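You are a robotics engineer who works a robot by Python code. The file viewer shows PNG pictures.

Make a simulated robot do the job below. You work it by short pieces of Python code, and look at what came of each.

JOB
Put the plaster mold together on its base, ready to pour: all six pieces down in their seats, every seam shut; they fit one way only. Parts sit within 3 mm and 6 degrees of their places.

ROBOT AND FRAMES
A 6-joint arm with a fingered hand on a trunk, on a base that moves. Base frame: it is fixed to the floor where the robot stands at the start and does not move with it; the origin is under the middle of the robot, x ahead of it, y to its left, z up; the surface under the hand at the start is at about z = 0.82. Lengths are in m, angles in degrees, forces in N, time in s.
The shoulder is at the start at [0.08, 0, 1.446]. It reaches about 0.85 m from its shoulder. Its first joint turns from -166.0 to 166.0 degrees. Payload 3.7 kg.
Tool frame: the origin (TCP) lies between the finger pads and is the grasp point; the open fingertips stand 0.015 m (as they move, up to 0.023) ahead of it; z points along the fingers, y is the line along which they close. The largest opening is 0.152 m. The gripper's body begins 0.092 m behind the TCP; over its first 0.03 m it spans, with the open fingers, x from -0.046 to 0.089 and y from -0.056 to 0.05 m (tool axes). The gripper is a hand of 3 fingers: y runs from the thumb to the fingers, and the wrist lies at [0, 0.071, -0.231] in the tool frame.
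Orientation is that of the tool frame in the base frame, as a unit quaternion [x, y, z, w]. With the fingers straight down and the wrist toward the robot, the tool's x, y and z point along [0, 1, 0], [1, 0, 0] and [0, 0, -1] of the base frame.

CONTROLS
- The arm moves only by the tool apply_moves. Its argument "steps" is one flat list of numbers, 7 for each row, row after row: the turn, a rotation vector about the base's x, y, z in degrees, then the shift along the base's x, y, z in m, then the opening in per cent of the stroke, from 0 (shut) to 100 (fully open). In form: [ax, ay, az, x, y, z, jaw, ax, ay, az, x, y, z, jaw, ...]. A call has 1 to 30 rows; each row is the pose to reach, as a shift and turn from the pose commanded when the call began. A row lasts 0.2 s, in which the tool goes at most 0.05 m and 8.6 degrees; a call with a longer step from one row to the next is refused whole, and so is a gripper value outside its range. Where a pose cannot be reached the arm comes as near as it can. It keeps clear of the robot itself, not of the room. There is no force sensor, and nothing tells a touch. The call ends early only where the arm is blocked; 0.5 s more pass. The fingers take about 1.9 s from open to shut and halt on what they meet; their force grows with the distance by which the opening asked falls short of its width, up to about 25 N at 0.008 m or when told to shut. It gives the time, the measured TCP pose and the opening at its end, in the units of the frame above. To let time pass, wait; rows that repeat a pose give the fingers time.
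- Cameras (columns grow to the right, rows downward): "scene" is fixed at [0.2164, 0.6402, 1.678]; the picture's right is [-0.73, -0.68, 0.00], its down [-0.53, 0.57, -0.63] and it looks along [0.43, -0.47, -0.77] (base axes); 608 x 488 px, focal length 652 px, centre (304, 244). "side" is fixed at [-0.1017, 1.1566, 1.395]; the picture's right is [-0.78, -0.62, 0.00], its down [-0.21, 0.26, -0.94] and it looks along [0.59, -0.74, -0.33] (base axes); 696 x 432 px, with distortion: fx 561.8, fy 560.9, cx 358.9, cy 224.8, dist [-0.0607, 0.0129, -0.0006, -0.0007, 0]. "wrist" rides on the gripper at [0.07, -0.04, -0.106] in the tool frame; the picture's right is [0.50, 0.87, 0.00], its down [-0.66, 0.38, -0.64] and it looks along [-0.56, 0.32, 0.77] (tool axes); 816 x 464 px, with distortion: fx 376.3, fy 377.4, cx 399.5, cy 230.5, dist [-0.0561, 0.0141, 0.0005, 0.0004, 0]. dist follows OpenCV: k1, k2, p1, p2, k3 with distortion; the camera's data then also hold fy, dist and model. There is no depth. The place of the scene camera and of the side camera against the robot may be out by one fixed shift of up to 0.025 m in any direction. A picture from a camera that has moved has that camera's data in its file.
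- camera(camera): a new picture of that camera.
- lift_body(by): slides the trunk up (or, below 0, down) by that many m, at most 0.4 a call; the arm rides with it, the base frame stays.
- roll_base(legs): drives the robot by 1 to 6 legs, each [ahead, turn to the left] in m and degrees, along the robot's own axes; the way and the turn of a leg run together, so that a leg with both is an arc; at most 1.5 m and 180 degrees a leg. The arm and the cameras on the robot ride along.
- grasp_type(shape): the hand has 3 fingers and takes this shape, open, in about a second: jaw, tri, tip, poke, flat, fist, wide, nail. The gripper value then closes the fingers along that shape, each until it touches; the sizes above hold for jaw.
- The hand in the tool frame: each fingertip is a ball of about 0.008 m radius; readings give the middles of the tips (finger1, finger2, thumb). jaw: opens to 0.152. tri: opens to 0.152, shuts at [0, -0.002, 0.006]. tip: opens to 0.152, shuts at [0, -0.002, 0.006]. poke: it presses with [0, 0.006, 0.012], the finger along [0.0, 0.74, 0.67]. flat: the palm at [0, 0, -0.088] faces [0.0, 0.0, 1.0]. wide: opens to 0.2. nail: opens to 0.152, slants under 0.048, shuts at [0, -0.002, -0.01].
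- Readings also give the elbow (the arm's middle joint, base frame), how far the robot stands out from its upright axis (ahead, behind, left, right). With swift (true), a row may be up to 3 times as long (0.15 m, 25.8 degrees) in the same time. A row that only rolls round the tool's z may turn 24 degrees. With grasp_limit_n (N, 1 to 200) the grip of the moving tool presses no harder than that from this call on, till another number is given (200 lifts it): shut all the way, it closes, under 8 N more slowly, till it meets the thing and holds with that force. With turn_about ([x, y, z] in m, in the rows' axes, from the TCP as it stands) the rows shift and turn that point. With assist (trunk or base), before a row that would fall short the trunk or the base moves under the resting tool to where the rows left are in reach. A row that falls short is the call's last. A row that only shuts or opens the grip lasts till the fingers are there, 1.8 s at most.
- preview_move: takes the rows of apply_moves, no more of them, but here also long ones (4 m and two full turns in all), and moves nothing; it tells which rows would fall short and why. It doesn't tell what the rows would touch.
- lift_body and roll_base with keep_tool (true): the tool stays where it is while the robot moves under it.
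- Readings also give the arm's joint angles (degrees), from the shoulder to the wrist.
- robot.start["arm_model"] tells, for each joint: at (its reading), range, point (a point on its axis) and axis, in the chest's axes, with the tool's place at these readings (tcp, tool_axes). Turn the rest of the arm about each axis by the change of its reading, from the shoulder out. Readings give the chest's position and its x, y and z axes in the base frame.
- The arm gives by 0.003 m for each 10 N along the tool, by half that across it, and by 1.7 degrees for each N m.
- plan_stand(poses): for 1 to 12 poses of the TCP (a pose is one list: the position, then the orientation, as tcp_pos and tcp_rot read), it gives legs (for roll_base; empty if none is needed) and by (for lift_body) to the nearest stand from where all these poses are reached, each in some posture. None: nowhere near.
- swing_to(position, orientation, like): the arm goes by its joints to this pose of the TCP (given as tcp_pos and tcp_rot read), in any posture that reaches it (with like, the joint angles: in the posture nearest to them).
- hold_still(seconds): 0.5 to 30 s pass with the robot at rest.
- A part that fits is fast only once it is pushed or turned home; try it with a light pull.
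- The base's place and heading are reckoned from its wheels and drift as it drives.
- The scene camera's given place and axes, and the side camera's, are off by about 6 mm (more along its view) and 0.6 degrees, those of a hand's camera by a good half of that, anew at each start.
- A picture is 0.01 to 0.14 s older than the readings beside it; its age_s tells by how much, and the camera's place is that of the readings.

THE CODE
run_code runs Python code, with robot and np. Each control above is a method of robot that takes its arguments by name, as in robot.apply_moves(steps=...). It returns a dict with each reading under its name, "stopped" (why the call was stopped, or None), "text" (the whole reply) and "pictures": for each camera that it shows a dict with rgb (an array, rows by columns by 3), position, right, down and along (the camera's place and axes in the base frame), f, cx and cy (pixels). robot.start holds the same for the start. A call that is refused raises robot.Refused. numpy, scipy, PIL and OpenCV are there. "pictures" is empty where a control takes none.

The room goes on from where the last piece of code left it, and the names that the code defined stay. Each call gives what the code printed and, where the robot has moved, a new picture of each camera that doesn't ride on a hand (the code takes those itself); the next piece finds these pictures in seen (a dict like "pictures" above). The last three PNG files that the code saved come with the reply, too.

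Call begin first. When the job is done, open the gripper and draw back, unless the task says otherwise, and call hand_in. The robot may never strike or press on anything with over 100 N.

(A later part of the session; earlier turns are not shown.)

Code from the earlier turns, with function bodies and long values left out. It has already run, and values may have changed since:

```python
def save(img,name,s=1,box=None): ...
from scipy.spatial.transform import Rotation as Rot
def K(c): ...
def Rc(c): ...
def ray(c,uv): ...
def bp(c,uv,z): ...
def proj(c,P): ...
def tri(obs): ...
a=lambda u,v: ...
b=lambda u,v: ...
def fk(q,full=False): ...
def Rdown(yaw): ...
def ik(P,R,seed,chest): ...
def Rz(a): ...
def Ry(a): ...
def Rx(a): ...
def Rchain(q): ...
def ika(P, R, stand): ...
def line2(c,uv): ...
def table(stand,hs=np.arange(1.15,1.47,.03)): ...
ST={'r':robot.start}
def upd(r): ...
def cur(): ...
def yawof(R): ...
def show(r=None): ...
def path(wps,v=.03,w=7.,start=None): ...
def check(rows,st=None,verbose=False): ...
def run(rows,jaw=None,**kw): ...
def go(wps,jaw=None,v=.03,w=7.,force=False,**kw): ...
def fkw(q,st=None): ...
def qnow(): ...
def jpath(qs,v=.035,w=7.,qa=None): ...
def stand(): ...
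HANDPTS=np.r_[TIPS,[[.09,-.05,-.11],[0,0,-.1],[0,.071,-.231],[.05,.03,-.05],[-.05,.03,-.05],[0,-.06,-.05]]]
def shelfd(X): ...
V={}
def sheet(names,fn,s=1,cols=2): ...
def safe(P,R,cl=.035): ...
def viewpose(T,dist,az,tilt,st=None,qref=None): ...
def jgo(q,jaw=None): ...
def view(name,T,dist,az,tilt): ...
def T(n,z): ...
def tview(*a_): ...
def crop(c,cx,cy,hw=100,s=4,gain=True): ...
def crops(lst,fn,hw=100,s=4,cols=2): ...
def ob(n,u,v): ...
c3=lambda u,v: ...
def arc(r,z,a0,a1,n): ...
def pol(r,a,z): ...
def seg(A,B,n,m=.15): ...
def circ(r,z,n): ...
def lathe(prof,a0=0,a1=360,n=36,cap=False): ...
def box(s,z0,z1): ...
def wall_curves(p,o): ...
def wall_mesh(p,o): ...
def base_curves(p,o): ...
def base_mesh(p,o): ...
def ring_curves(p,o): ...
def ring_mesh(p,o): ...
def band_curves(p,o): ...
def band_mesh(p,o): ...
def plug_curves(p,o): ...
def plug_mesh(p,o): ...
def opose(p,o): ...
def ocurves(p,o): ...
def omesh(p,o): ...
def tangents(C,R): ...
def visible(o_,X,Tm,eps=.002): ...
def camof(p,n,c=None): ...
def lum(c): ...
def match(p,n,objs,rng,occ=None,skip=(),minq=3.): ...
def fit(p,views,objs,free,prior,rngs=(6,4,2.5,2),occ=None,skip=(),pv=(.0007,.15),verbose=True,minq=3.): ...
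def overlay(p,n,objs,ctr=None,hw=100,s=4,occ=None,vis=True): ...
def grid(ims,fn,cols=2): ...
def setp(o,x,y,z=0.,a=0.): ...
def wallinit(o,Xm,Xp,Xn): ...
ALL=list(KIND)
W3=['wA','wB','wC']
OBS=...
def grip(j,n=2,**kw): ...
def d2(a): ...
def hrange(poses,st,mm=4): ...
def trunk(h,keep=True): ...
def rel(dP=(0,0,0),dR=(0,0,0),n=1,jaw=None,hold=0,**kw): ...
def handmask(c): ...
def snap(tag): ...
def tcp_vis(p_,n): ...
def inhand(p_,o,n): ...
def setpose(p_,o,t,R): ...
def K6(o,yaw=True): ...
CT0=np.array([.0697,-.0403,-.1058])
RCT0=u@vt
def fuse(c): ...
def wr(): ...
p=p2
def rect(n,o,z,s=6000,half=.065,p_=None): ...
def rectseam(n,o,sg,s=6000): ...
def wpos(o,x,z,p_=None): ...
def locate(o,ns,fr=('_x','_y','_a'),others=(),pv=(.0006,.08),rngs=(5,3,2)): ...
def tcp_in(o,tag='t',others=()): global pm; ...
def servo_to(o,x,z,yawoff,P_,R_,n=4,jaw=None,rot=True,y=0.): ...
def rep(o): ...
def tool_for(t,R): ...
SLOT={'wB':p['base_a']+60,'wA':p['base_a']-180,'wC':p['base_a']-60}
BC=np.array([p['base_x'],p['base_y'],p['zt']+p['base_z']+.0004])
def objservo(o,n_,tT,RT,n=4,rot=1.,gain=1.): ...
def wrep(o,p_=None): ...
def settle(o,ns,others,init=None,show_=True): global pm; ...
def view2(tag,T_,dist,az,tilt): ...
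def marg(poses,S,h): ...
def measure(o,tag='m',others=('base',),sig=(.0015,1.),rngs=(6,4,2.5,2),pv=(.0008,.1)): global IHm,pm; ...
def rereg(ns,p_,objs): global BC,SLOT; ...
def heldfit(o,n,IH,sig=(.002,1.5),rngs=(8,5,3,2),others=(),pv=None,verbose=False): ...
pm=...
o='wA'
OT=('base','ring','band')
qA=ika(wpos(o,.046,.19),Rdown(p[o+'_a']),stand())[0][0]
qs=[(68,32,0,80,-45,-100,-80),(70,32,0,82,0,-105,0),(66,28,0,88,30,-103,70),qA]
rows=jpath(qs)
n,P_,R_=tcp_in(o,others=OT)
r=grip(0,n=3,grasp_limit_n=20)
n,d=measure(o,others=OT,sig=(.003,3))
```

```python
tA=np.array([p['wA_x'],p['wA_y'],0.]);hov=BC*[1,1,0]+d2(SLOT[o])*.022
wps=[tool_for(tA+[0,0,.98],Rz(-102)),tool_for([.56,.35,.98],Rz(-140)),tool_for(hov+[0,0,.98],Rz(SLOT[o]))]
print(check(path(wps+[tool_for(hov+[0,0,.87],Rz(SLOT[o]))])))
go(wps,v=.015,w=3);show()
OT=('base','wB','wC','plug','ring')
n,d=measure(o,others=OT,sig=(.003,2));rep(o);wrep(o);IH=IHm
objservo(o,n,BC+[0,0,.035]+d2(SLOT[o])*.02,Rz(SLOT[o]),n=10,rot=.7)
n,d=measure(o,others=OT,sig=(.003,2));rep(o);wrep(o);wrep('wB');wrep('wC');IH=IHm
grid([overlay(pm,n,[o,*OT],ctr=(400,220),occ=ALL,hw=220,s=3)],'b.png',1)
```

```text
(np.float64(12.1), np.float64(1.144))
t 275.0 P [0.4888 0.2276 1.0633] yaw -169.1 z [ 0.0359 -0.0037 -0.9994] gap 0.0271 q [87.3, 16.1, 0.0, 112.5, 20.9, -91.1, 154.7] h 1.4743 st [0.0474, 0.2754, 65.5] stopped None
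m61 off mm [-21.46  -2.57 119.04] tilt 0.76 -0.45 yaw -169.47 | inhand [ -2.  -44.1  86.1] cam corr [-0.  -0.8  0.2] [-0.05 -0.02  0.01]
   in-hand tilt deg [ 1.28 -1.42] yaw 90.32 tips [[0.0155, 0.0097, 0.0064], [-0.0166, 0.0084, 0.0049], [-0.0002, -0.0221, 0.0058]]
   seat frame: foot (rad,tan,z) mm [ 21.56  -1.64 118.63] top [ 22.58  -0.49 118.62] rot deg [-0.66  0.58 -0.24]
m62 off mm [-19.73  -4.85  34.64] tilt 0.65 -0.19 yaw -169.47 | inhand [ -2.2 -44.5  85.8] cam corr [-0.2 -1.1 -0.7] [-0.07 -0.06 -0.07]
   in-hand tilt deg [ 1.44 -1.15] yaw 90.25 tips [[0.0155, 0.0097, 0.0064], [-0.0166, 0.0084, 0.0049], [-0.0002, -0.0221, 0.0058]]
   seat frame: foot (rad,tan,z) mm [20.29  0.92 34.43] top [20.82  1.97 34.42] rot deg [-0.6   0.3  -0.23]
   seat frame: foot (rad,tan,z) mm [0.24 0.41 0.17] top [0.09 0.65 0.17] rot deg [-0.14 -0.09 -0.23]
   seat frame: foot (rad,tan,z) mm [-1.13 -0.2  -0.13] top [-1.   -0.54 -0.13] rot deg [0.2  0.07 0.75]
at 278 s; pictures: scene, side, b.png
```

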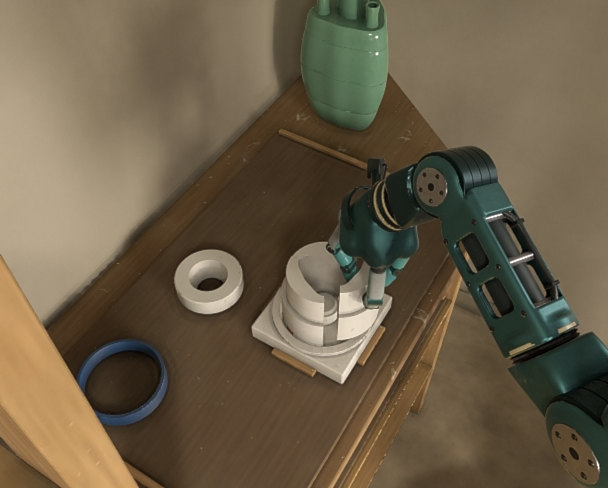

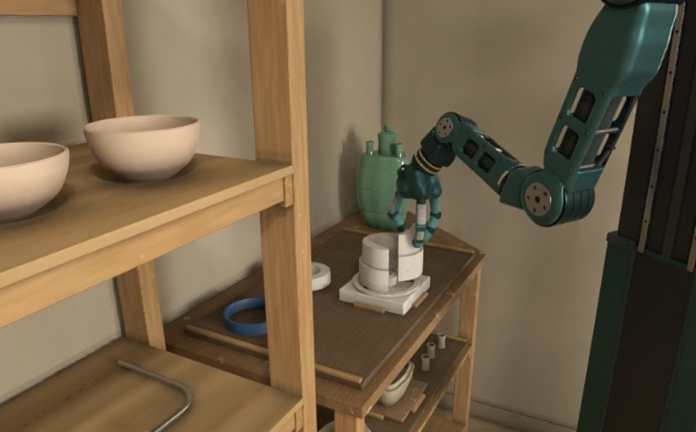

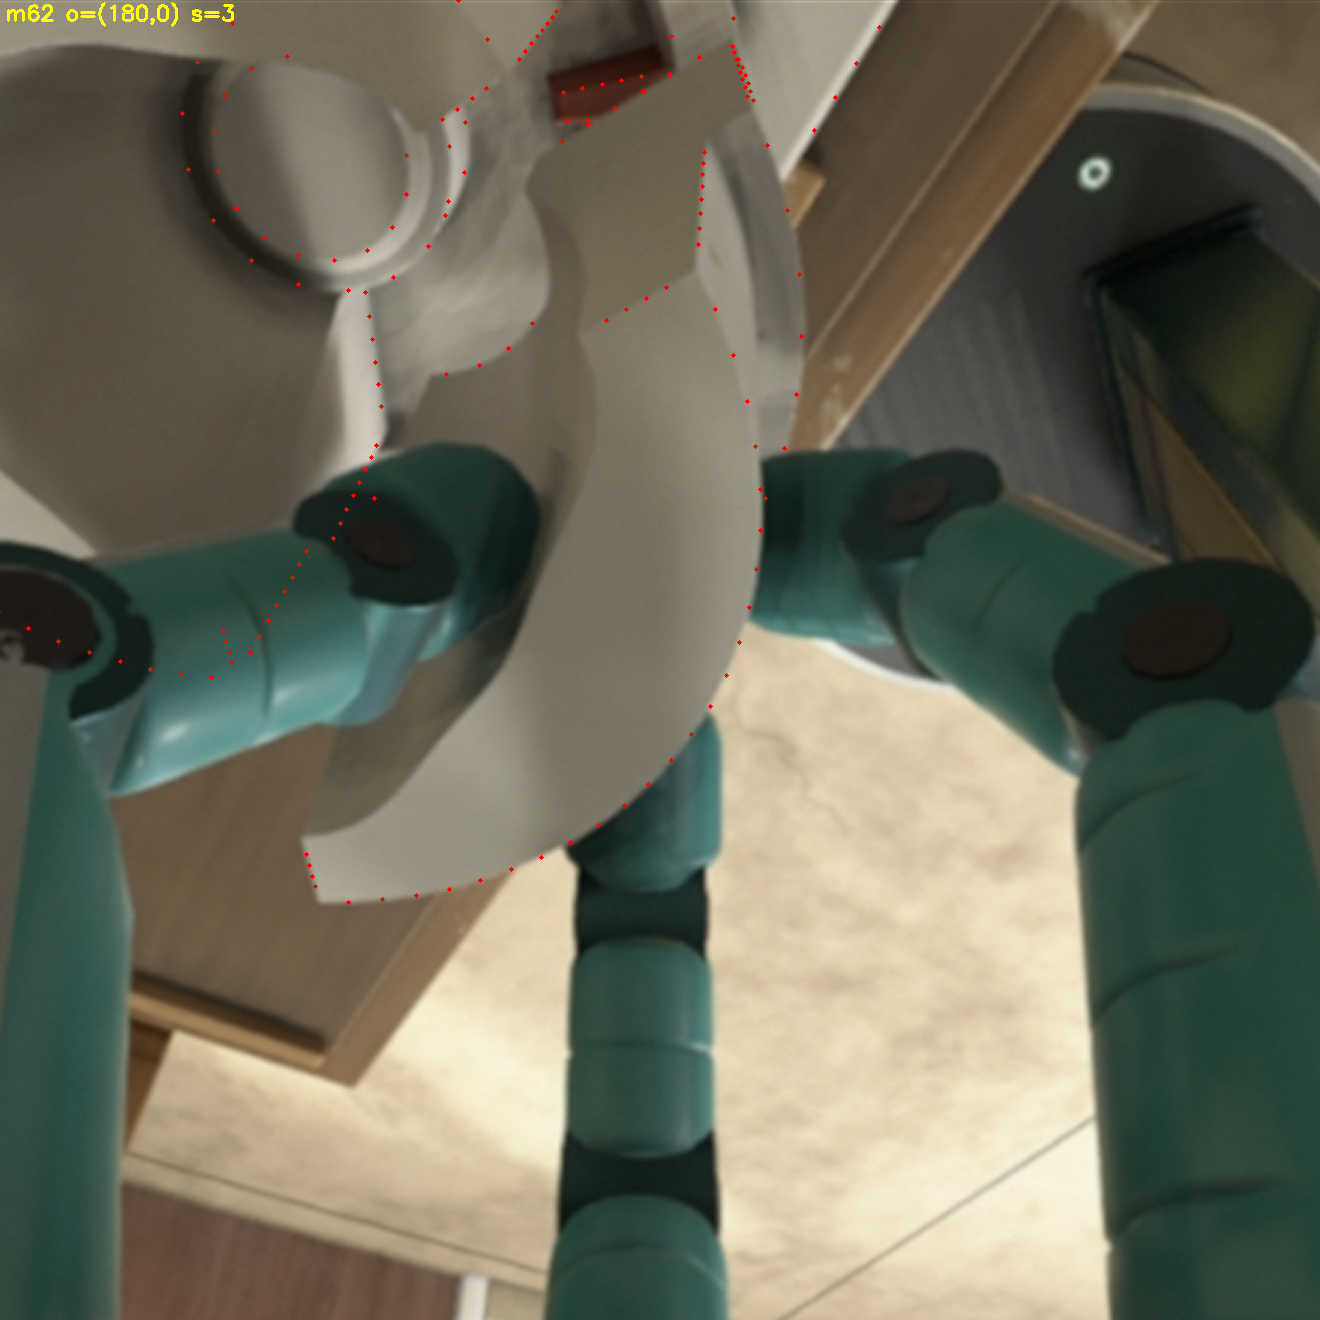

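```python
tg=d2(SLOT[o]+90)*-.0002
for z,dr,rot,g in ((.013,.008,.8,1.),(.011,.003,.5,.9)):
    objservo(o,n,BC+[0,0,z]+d2(SLOT[o])*dr+tg,Rz(SLOT[o]),n=6,rot=rot,gain=g)
    n,d=measure(o,others=OT);wrep(o);wrep('wB');wrep('wC');IH=IHm
rep(o)
grid([overlay(pm,n,[o,*OT],ctr=(400,220),occ=ALL,hw=220,s=3)],'b.png',1)
```

```text
m63 off mm [-8.21 -1.68 12.6 ] tilt 0.23 -0.01 yaw -169.19 | inhand [ -2.  -44.6  85.7] cam corr [-0.3 -0.3 -0.1] [-0.   -0.04 -0.11]
   seat frame: foot (rad,tan,z) mm [ 8.38  0.15 12.56] top [ 8.48  0.54 12.56] rot deg [-0.22  0.05  0.05]
   seat frame: foot (rad,tan,z) mm [0.32 0.61 0.17] top [0.17 0.86 0.17] rot deg [-0.14 -0.09 -0.  ]
   seat frame: foot (rad,tan,z) mm [-0.89 -0.3  -0.13] top [-0.77 -0.64 -0.13] rot deg [0.2  0.07 0.68]
m64 off mm [-2.58  0.23 11.15] tilt 0.05 -0.38 yaw -169.14 | inhand [ -1.7 -45.   85.7] cam corr [ 0.1 -0.3 -0.4] [-0.04 -0.05 -0.1 ]
   seat frame: foot (rad,tan,z) mm [ 2.49 -0.64 10.89] top [ 3.15 -0.68 10.89] rot deg [0.02 0.38 0.1 ]
   seat frame: foot (rad,tan,z) mm [0.32 0.18 0.17] top [0.17 0.42 0.17] rot deg [-0.14 -0.09 -0.59]
   seat frame: foot (rad,tan,z) mm [-1.05 -0.14 -0.13] top [-0.92 -0.49 -0.13] rot deg [0.2  0.07 0.72]
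   in-hand tilt deg [ 1.41 -0.77] yaw 90.46 tips [[0.0162, 0.0091, 0.0061], [-0.0166, 0.0084, 0.0049], [-0.0002, -0.0221, 0.0058]]
at 281 s; pictures: scene, side, b.png
```

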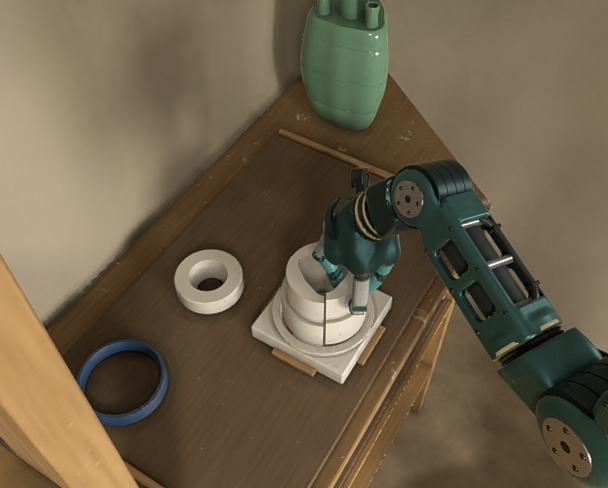

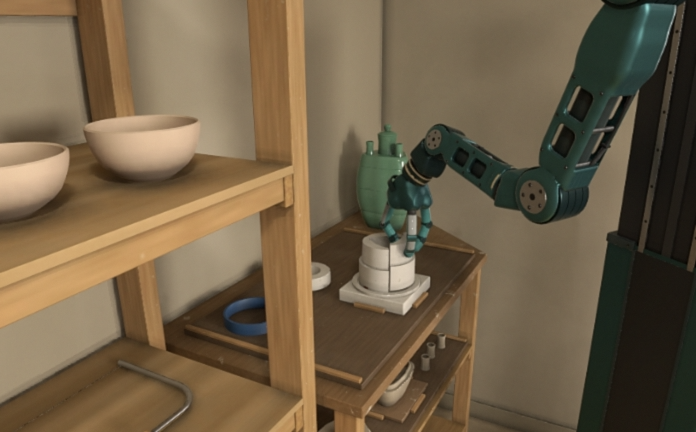

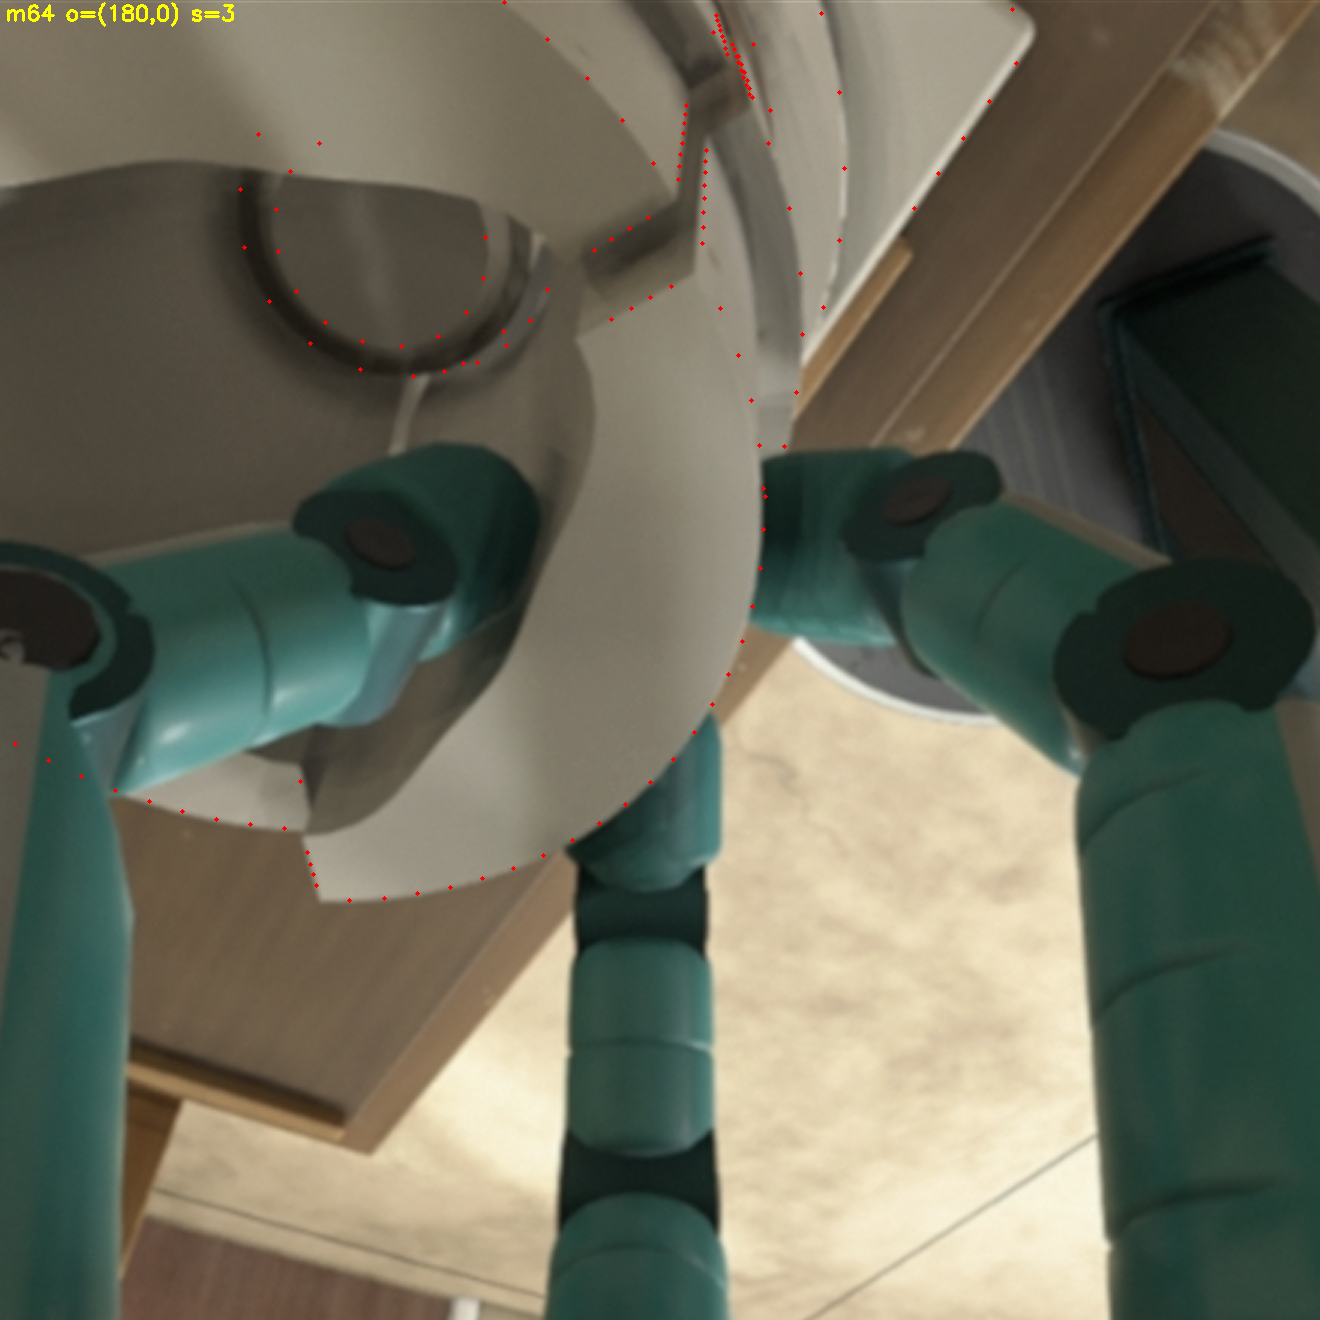

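```python
for z,dr,rot,g in ((.0095,.0007,.4,.9),(.004,.0004,.3,.6)):
    objservo(o,n,BC+[0,0,z]+d2(SLOT[o])*dr+tg,Rz(SLOT[o]),n=5,rot=rot,gain=g)
    n,d=measure(o,others=OT);wrep(o);wrep('wB');wrep('wC');IH=IHm;rep(o)
grid([overlay(pm,n,[o,*OT],ctr=(400,220),occ=ALL,hw=220,s=3)],'b.png',1)
```

```text
m65 off mm [-0.54 -0.24  9.97] tilt 0.08 -0.39 yaw -169.12 | inhand [ -1.8 -45.   85.6] cam corr [-0.1 -0.8 -0.2] [-0.05 -0.05 -0.1 ]
   seat frame: foot (rad,tan,z) mm [0.58 0.21 9.69] top [1.26 0.23 9.69] rot deg [-0.01  0.39  0.12]
   seat frame: foot (rad,tan,z) mm [0.38 0.16 0.17] top [0.23 0.4  0.17] rot deg [-0.14 -0.09 -0.68]
   seat frame: foot (rad,tan,z) mm [-1.12 -0.09 -0.13] top [-0.99 -0.44 -0.13] rot deg [0.2  0.07 0.74]
   in-hand tilt deg [ 1.45 -0.75] yaw 90.42 tips [[0.0162, 0.0091, 0.0061], [-0.0166, 0.0084, 0.0049], [-0.0002, -0.0221, 0.0058]]
m66 off mm [-0.63  0.66  4.03] tilt 0.41 -0.1 yaw -169.18 | inhand [ -2.4 -44.6  85.9] cam corr [-0.5 -0.7  0.5] [-0.04 -0.04 -0.08]
   seat frame: foot (rad,tan,z) mm [ 0.5  -0.72  3.9 ] top [ 0.8  -0.05  3.9 ] rot deg [-0.39  0.18  0.06]
   seat frame: foot (rad,tan,z) mm [0.35 0.22 0.17] top [0.2  0.46 0.17] rot deg [-0.14 -0.09 -0.65]
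   seat frame: foot (rad,tan,z) mm [-1.15 -0.1  -0.13] top [-1.03 -0.45 -0.13] rot deg [0.2  0.07 0.82]
   in-hand tilt deg [ 1.84 -0.99] yaw 90.49 tips [[0.0162, 0.0091, 0.0061], [-0.0166, 0.0084, 0.0049], [-0.0002, -0.0221, 0.0058]]
at 285 s; pictures: scene, side, b.png
```

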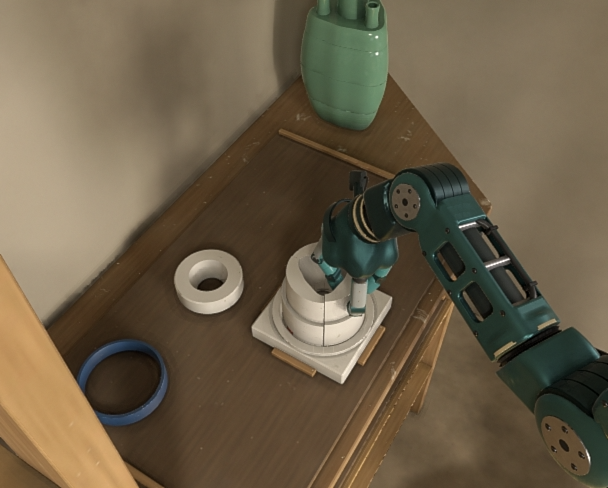

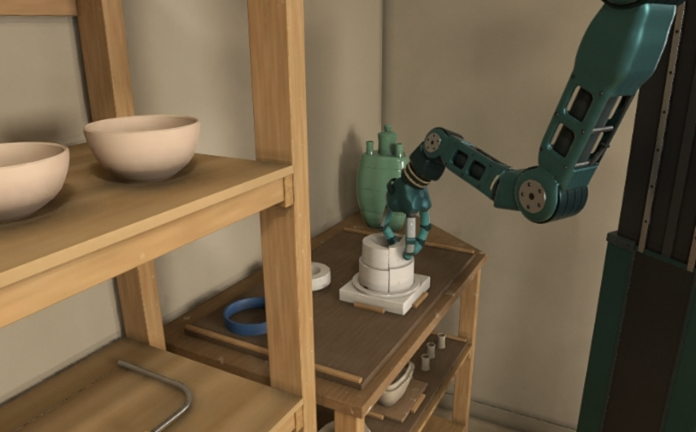

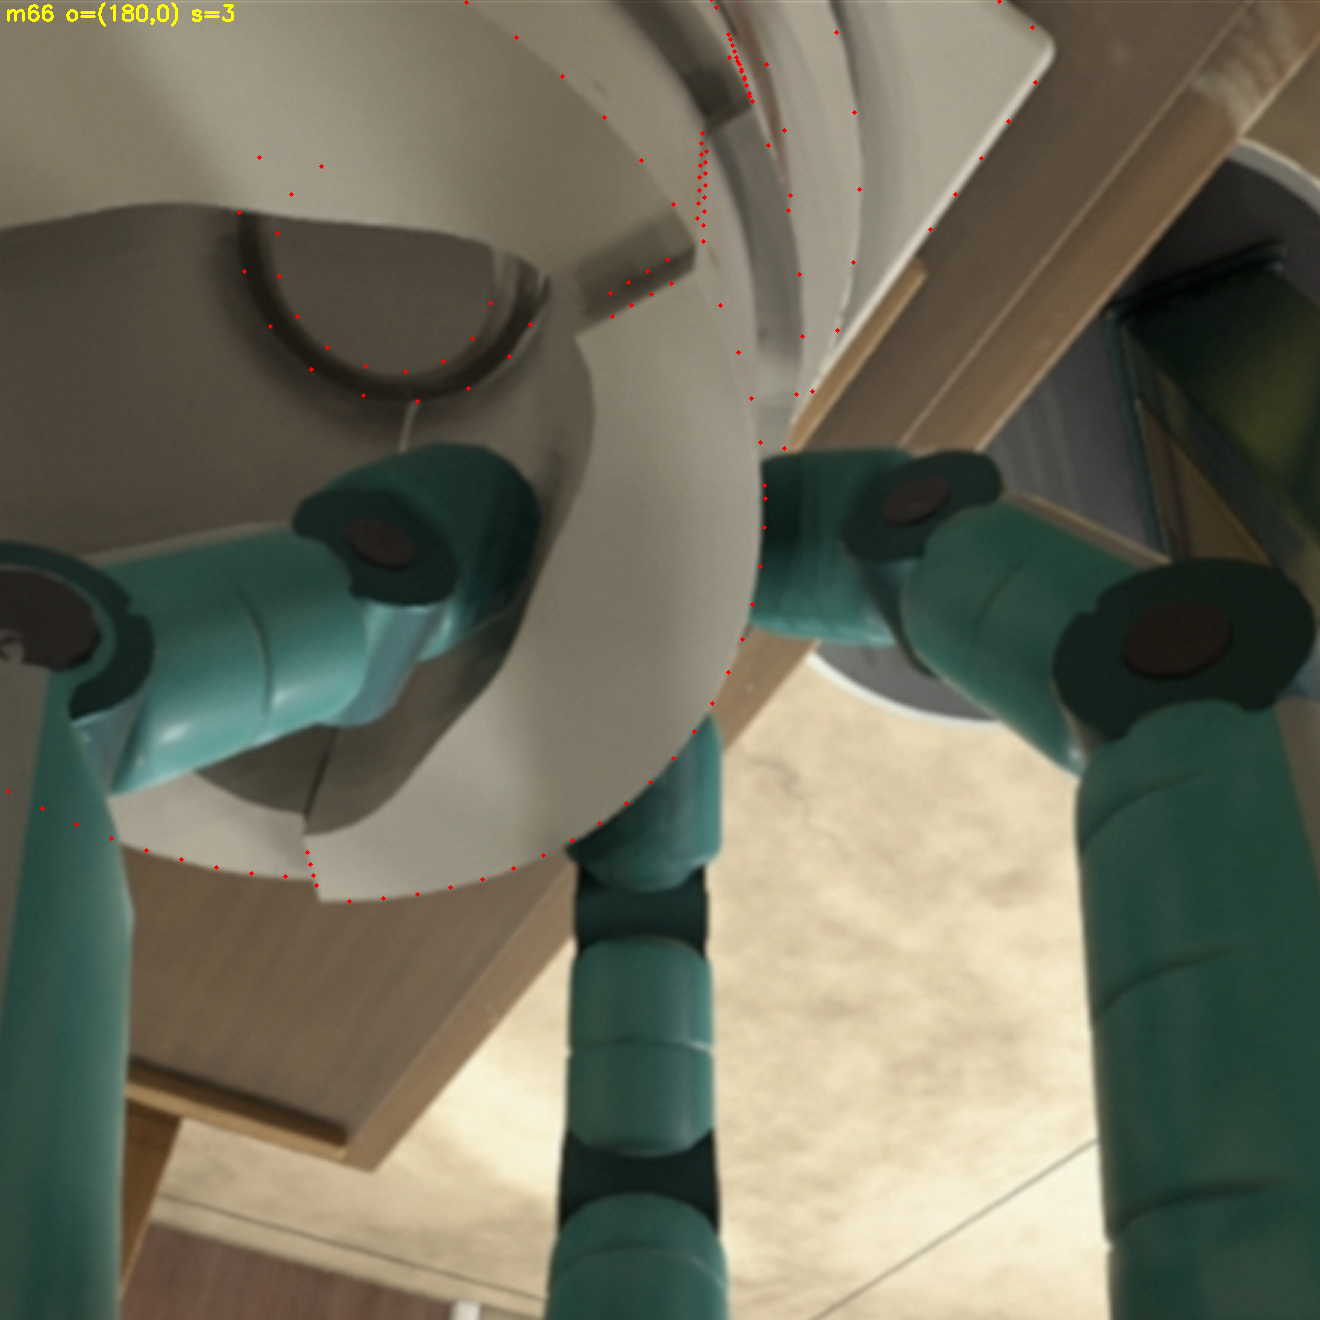

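```python
objservo(o,n,BC+[0,0,.001]+d2(SLOT[o])*-.0004+tg,Rz(SLOT[o]),n=4,rot=.3,gain=.7)
n,d=measure(o,others=OT);q_=wrep(o);wrep('wB');wrep('wC');rep(o);IH=IHm
rel((0,0,-q_[2]-.001),n=3,hold=1)
n,d=measure(o,others=OT);q_=wrep(o);wrep('wB');wrep('wC');rep(o);IH=IHm
assert q_[2]<.0012
grip(0,n=3,grasp_limit_n=4);print(ST['r']['fingertips'])
grip(32,n=4);print(ST['r']['fingertips'])
n,d=measure(o,'a',others=OT,sig=(.003,3));wrep(o);wrep('wB');wrep('wC');na=n;pa=pm
rel((0,0,.045),n=7,hold=1);nb=snap('a');show()
setpose(p,o,*opose(pa,o));OBS['wA']=(*wpos('wA',.035,0)[:2],.055,.961)
save(V[nb]['rgb'],'a.png',1.6)
```

```text
m67 off mm [-0.37  0.06  0.7 ] tilt 0.06 0.34 yaw -169.79 | inhand [ -1.7 -44.3  85.5] cam corr [-0.2 -0.6 -0.1] [-0.06 -0.08 -0.09]
   seat frame: foot (rad,tan,z) mm [ 0.35 -0.51  0.92] top [-0.21 -0.29  0.92] rot deg [-0.12 -0.32 -0.55]
   seat frame: foot (rad,tan,z) mm [0.4  0.28 0.17] top [0.25 0.53 0.17] rot deg [-0.14 -0.09 -0.52]
   seat frame: foot (rad,tan,z) mm [-1.12  0.02 -0.13] top [-0.99 -0.32 -0.13] rot deg [0.2  0.07 0.95]
   in-hand tilt deg [ 1.57 -1.48] yaw 91.06 tips [[0.0162, 0.0091, 0.0061], [-0.0166, 0.0084, 0.0049], [-0.0002, -0.0221, 0.0058]]
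m68 off mm [-0.35  0.22  0.47] tilt 0.24 0.27 yaw -170.0 | inhand [ -2.2 -44.6  85.1] cam corr [-0.2 -0.6 -0. ] [-0.1  -0.05 -0.11]
   seat frame: foot (rad,tan,z) mm [ 0.3  -0.81  0.62] top [-0.08 -0.31  0.62] rot deg [-0.29 -0.22 -0.76]
   seat frame: foot (rad,tan,z) mm [0.29 0.26 0.17] top [0.14 0.51 0.17] rot deg [-0.14 -0.09 -0.54]
   seat frame: foot (rad,tan,z) mm [-0.96 -0.05 -0.13] top [-0.83 -0.4  -0.13] rot deg [0.2  0.07 1.02]
   in-hand tilt deg [ 1.87 -1.21] yaw 90.94 tips [[0.0162, 0.0091, 0.0061], [-0.0166, 0.0084, 0.0049], [-0.0002, -0.0221, 0.0058]]
[[0.0161, 0.0103, 0.0061], [-0.0167, 0.0101, 0.0047], [0.0, -0.0238, 0.0063]]
[[0.0278, 0.0166, 0.0061], [-0.0284, 0.0164, 0.0068], [0.0005, -0.0333, 0.0059]]
a69 off mm [-1.63  0.94 -0.73] tilt 0.27 0.51 yaw -169.28 | inhand [ -3.2 -43.7  84.7] cam corr [-0.1 -0.4 -0.2] [-0.07 -0.06 -0.11]
   seat frame: foot (rad,tan,z) mm [ 1.42 -1.25 -0.42] top [ 0.64 -0.63 -0.43] rot deg [-0.36 -0.45 -0.04]
   seat frame: foot (rad,tan,z) mm [0.29 0.32 0.17] top [0.14 0.57 0.17] rot deg [-0.14 -0.09 -0.57]
   seat frame: foot (rad,tan,z) mm [-1.05 -0.02 -0.13] top [-0.93 -0.37 -0.13] rot deg [0.2  0.07 0.97]
t 292.4 P [0.5108 0.2308 0.9898] yaw -168.9 z [ 0.0219 -0.0206 -0.9995] gap 0.0491 q [84.8, 14.6, 0.0, 97.5, 19.0, -75.4, 150.3] h 1.4748 st [0.0474, 0.2754, 65.5] stopped None
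at 292 s; pictures: scene, side, a.png
```

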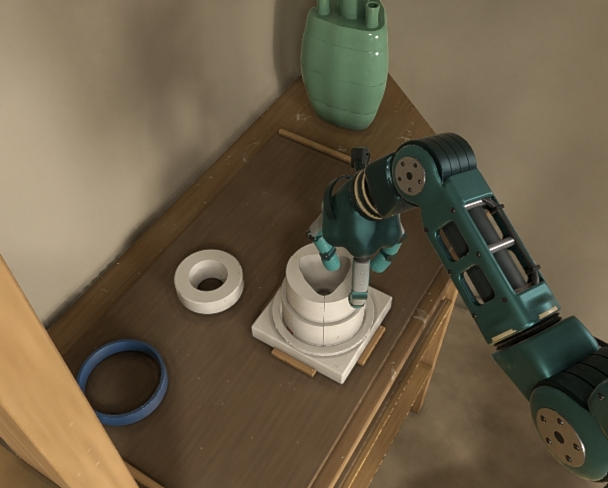

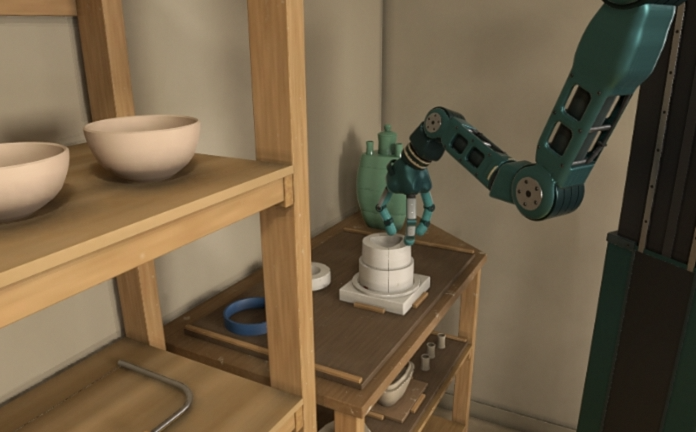

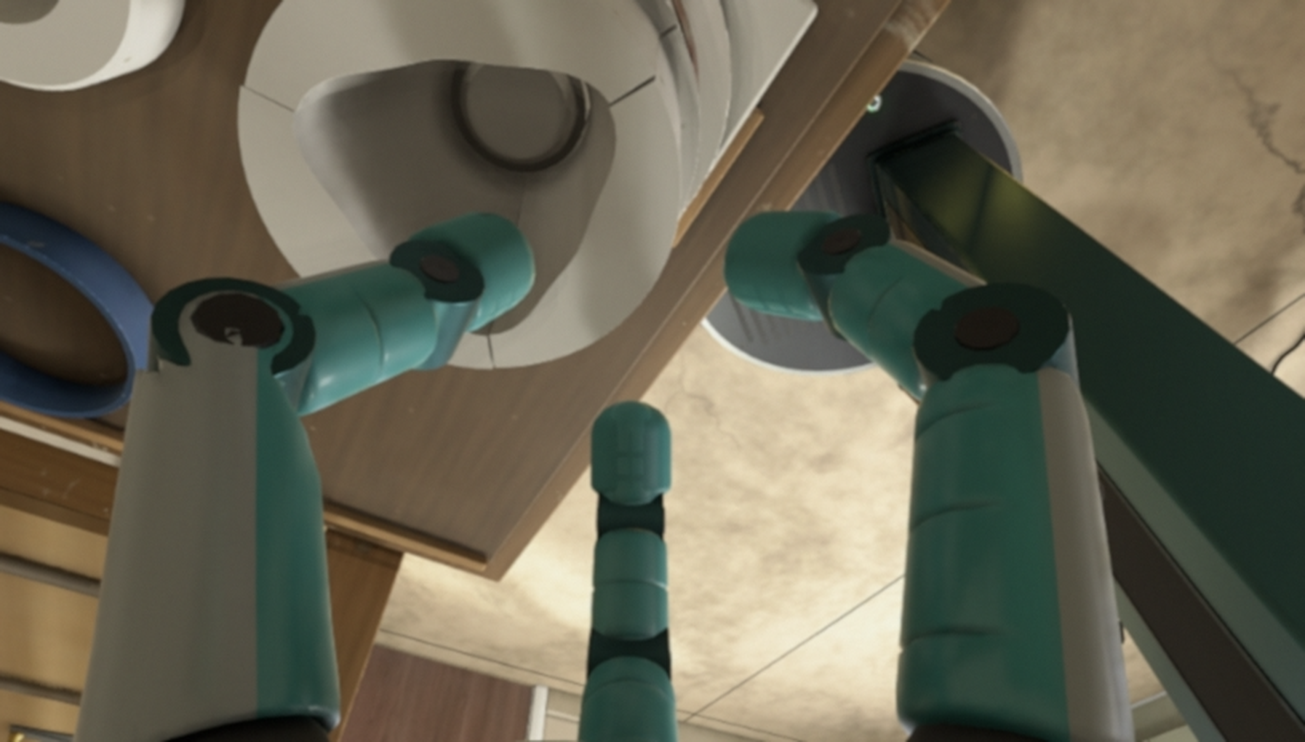

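```python
rel((0,0,.03),n=2);grip(100,grasp_limit_n=18)
ns=[]
for az,tilt in ((170,6),(200,32),(110,30),(-20,35)):
    try: ns.append(view2('v',BC+[0,0,.06],.27,az,tilt))
    except Exception as e: print(e)
ns=[x for x in ns if x]
SEAM=['te1','te-1','vu1','vu-1','vl1','vl-1','be1','be-1']
def fitwalls(ns,extra=(),others=('plug','base','ring')):
    pm=fit(p,ns,W3+list(others),K6('wA')+K6('wB')+K6('wC')+list(extra),{o+k:(p[o+k],s_) for o in W3 for k,s_ in (('_a',.7),('_rx',.3),('_ry',.3))},rngs=(4,3,2),occ=ALL,pv=(.0007,.08),verbose=False,skip=SEAM)
    for o_ in W3: print(o_,end='');wrep(o_,pm)
    return pm
pm=fitwalls(ns)
grid([crop(V[n],*proj(camof(pm,n),BC+[0,0,.06]),125,3.2) for n in ns],'a.png',2)
```

```text
v71 [76.9, 11.8, 0.0, 109.5, 15.0, -68.4, 135.0]
v72 [68.7, 35.0, 0.0, 75.3, 6.5, -82.3, 130.5]
v73 [89.4, 25.5, 0.0, 90.9, 21.5, -74.0, 156.4]
v74 [47.1, 14.6, 0.0, 88.6, -78.1, -98.6, -98.8]
wA   seat frame: foot (rad,tan,z) mm [-0.18 -0.79  0.45] top [-0.03 -0.31  0.45] rot deg [-0.27  0.09 -0.08]
wB   seat frame: foot (rad,tan,z) mm [-0.3   0.28  0.49] top [0.22 0.75 0.48] rot deg [-0.27  0.3  -0.11]
wC   seat frame: foot (rad,tan,z) mm [-1.03 -0.23  0.57] top [-0.96 -0.35  0.57] rot deg [0.07 0.04 0.89]
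at 310 s; pictures: scene, side, a.png
```

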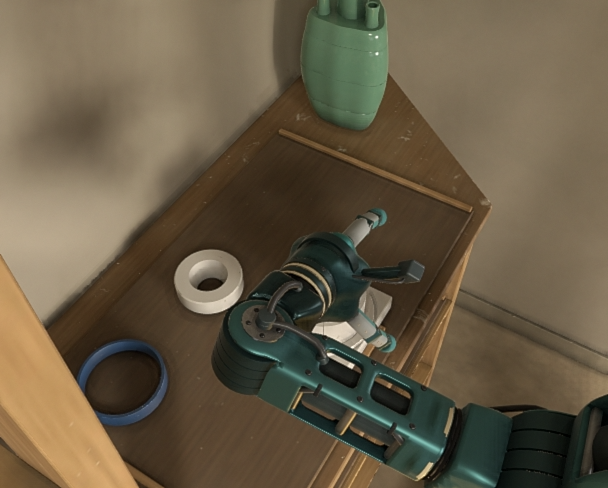

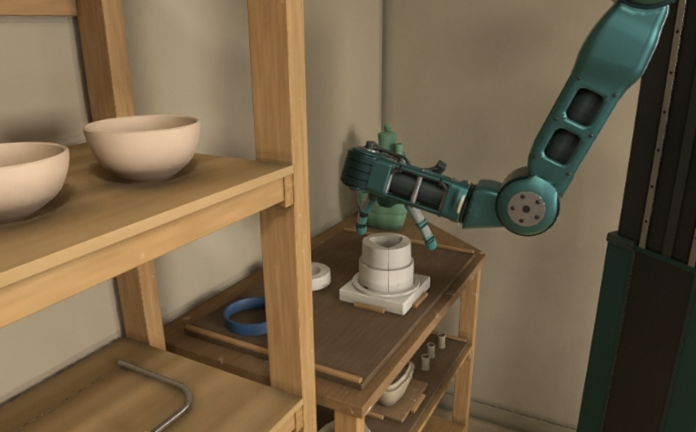

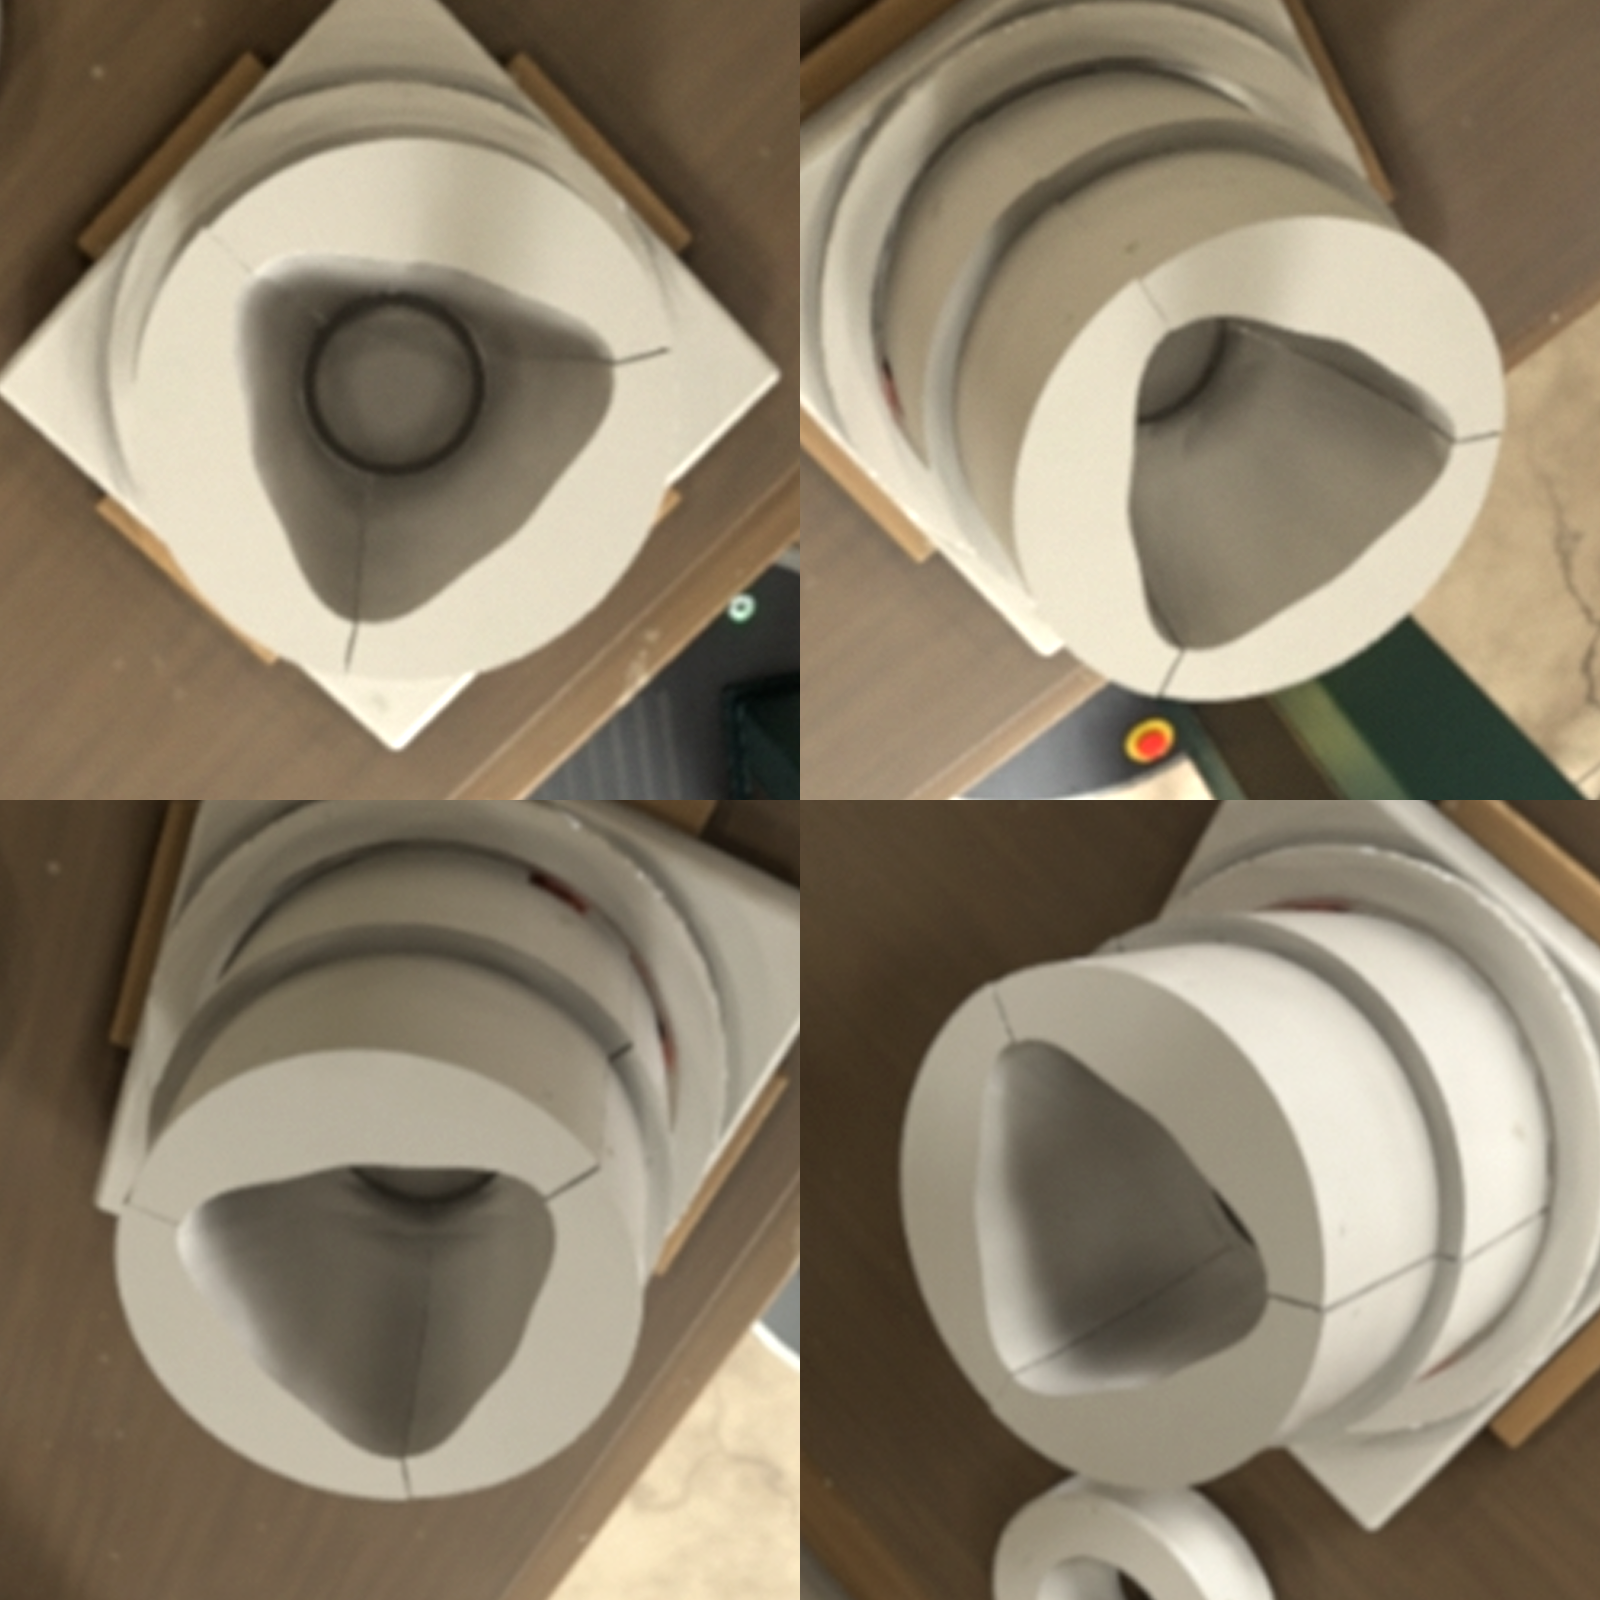

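```python
for o_ in W3: setpose(p,o_,*opose(pm,o_))
s=ika(np.array([.58,.34,1.05]),Rdown(145),stand())[0];print(s[:2]);jgo(s[0]);show()
P,R=cur();print(ika(P,R,(.073,.28,11,1.475))[0][:2])
upd(robot.roll_base(legs=[[0,-54],[.025,0]],keep_tool=True));show()
n=snap('r');rereg([n],p,['base','ring','band'])
st=stand()
for yaw in range(120,200,10):
    R=Rdown(yaw)
    print(yaw,'band',hrange([((p['band_x'],p['band_y'],z),R) for z in(.849,1.0)],st),'ring',hrange([((p['ring_x'],p['ring_y'],z),R) for z in(.86,1.0)],st),'top',hrange([((*BC[:2],z),R) for z in(.93,1.04)],st))
c0=dict(position=CT0+RCT0@[p['hx'],p['hy'],p['hz']],f=376.3,fy=377.4,cx=399.5,cy=230.5,dist=V['b1']['dist']);c0['right'],c0['down'],c0['along']=(RCT0@Rot.from_rotvec(np.radians([p['ha'],p['hb'],p['hc']])).as_matrix()).T
def f1(uv):
    d_=ray(c0,uv)[0];m=np.array([.5,-.866,0]);X_=c0['position']+d_*(.009-m@c0['position'])/(m@d_);return (X_[:2]@[.866,.5]).round(4),X_[2].round(4)
print('j100',f1((692,200)),f1((660,104)),'j43',f1((835/1.3,263/1.3)),f1((716/1.3,182/1.3)))
grip(79);n=snap('g');save(V[n]['rgb'],'a.png',1.5)
```

```text
(array([  61.0574,   28.3617,    0.    ,   89.048 ,  -24.1625,  -84.9243, -145.5823]), np.float64(26.41770236732569))
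t 312.5 P [0.581  0.34   1.0502] yaw 145.4 z [-0.0028  0.0053 -1.    ] gap 0.1523 q [61.1, 28.6, 0.0, 88.7, -23.8, -84.9, -145.8] h 1.4747 st [0.0474, 0.2754, 65.5] stopped None
(array([  -1.6761,   19.0654,    0.    ,  104.9076,  -27.9741,  -93.9837, -142.2359]), np.float64(21.016341119209315))
t 321.2 P [0.5829 0.3383 1.0491] yaw 144.9 z [-0.0027  0.0009 -1.    ] gap 0.1523 q [-1.5, 19.0, 0.0, 105.0, -28.3, -94.1, -142.0] h 1.4736 st [0.0679, 0.2762, 11.1] stopped None
rereg [-0.28  1.52 -0.44] 0.22
120 band (np.float64(1.23), np.float64(1.27)) ring (np.float64(1.21), np.float64(1.35)) top (np.float64(1.4), np.float64(1.48))
130 band (np.float64(1.19), np.float64(1.3)) ring (np.float64(1.23), np.float64(1.38)) top (np.float64(1.39), np.float64(1.48))
140 band (np.float64(1.2), np.float64(1.33)) ring (np.float64(1.24), np.float64(1.39)) top (np.float64(1.37), np.float64(1.48))
150 band (np.float64(1.22), np.float64(1.35)) ring (np.float64(1.25), np.float64(1.41)) top (np.float64(1.36), np.float64(1.48))
160 band (np.float64(1.23), np.float64(1.37)) ring (np.float64(1.26), np.float64(1.42)) top None
170 band (np.float64(1.24), np.float64(1.38)) ring (np.float64(1.38), np.float64(1.42)) top None
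180 band (np.float64(1.25), np.float64(1.39)) ring None top None
190 band (np.float64(1.39), np.float64(1.4)) ring None top (np.float64(1.37), np.float64(1.48))
j100 (np.float64(0.0697), np.float64(-0.0505)) (np.float64(0.0806), np.float64(-0.0179)) j43 (np.float64(0.0628), np.float64(-0.0465)) (np.float64(0.0551), np.float64(-0.0122))
at 323 s; pictures: scene, side, a.png
```

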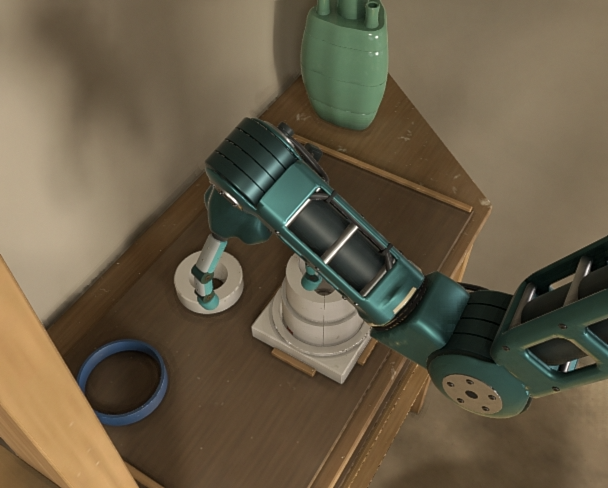

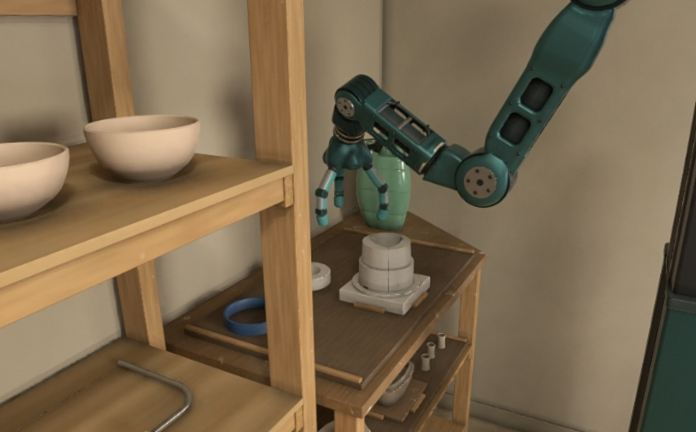

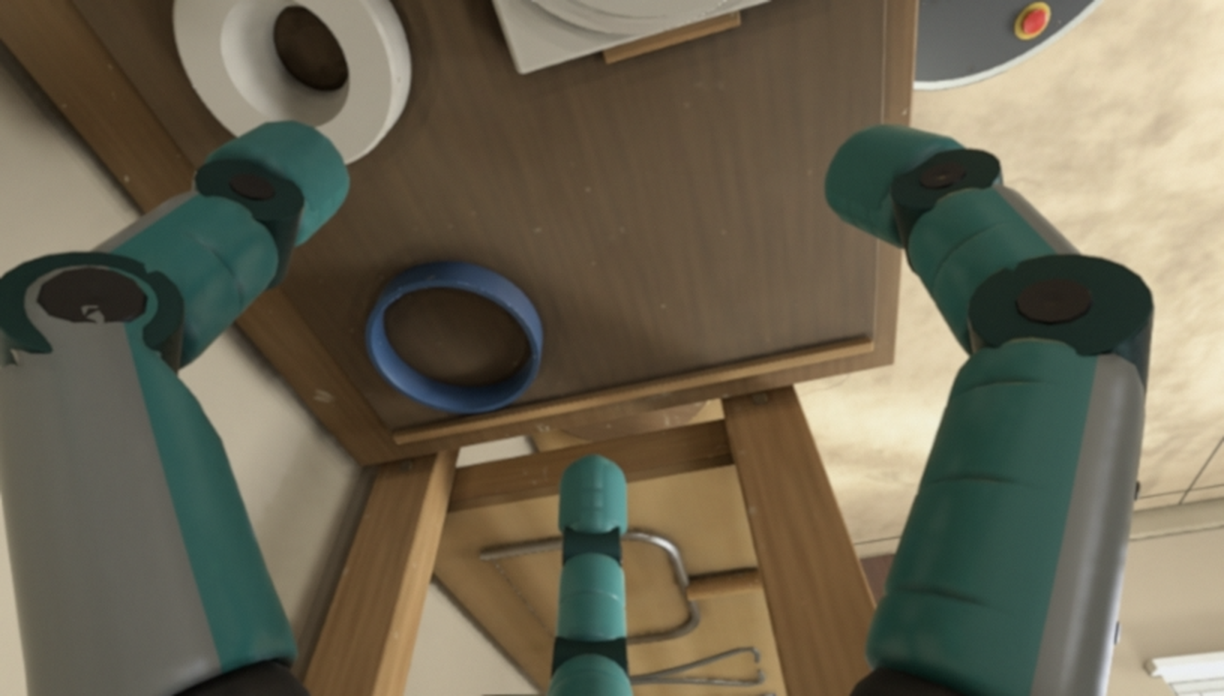

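```python
c=camof(p,n);bc=np.array([p['band_x'],p['band_y'],0]);nn=d2(p['base_a']+90)
for nm,uv,z in [('batten',(395,432),.842),('batten',(872,338),.842),('post',(725,400),.82),('post',(795,385),.82),('backpost',(455,450),.82),('wall',(240,330),.82)]:
    X_=bp(c,np.array(uv)/1.5,z);print(nm,X_,'left of band',round((X_-bc)@nn,3),'ahead',round((X_-bc)@d2(p['base_a']),3))
o='band';yB=172
grip(100)
go([((.64,.42,1.03),Rdown(160))]);trunk(1.40);go([((.68,.48,.97),Rdown(yB))]);trunk(1.34)
go([((p['band_x'],p['band_y'],.91),Rdown(yB))],v=.015);show()
n1=snap('d');p3=locate('band',[n1],('_x','_y'),pv=None)
grid([overlay(p3,n1,['band'],ctr=(400,220),occ=ALL,hw=220,s=3)],'b.png',1)
```

```text
batten [0.7723 0.596  0.842 ] left of band 0.077 ahead 0.092
batten [0.3967 0.5275 0.842 ] left of band 0.078 ahead -0.29
post [0.495  0.6044 0.82  ] left of band 0.136 ahead -0.179
post [0.4379 0.5921 0.82  ] left of band 0.134 ahead -0.238
backpost [0.7386 0.6484 0.82  ] left of band 0.134 ahead 0.068
wall [0.8705 0.4959 0.82  ] left of band -0.04 ahead 0.17
t 330.9 P [0.6949 0.5038 0.9091] yaw 172.0 z [-0.0058 -0.0024 -1.    ] gap 0.151 q [-13.7, 43.5, 0.0, 59.0, -21.9, -69.1, -145.5] h 1.3391 st [0.0674, 0.2761, 11.1] stopped None
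band {'_x': np.float64(-0.0007), '_y': np.float64(-0.0001)}
at 331 s; pictures: scene, side, b.png
```

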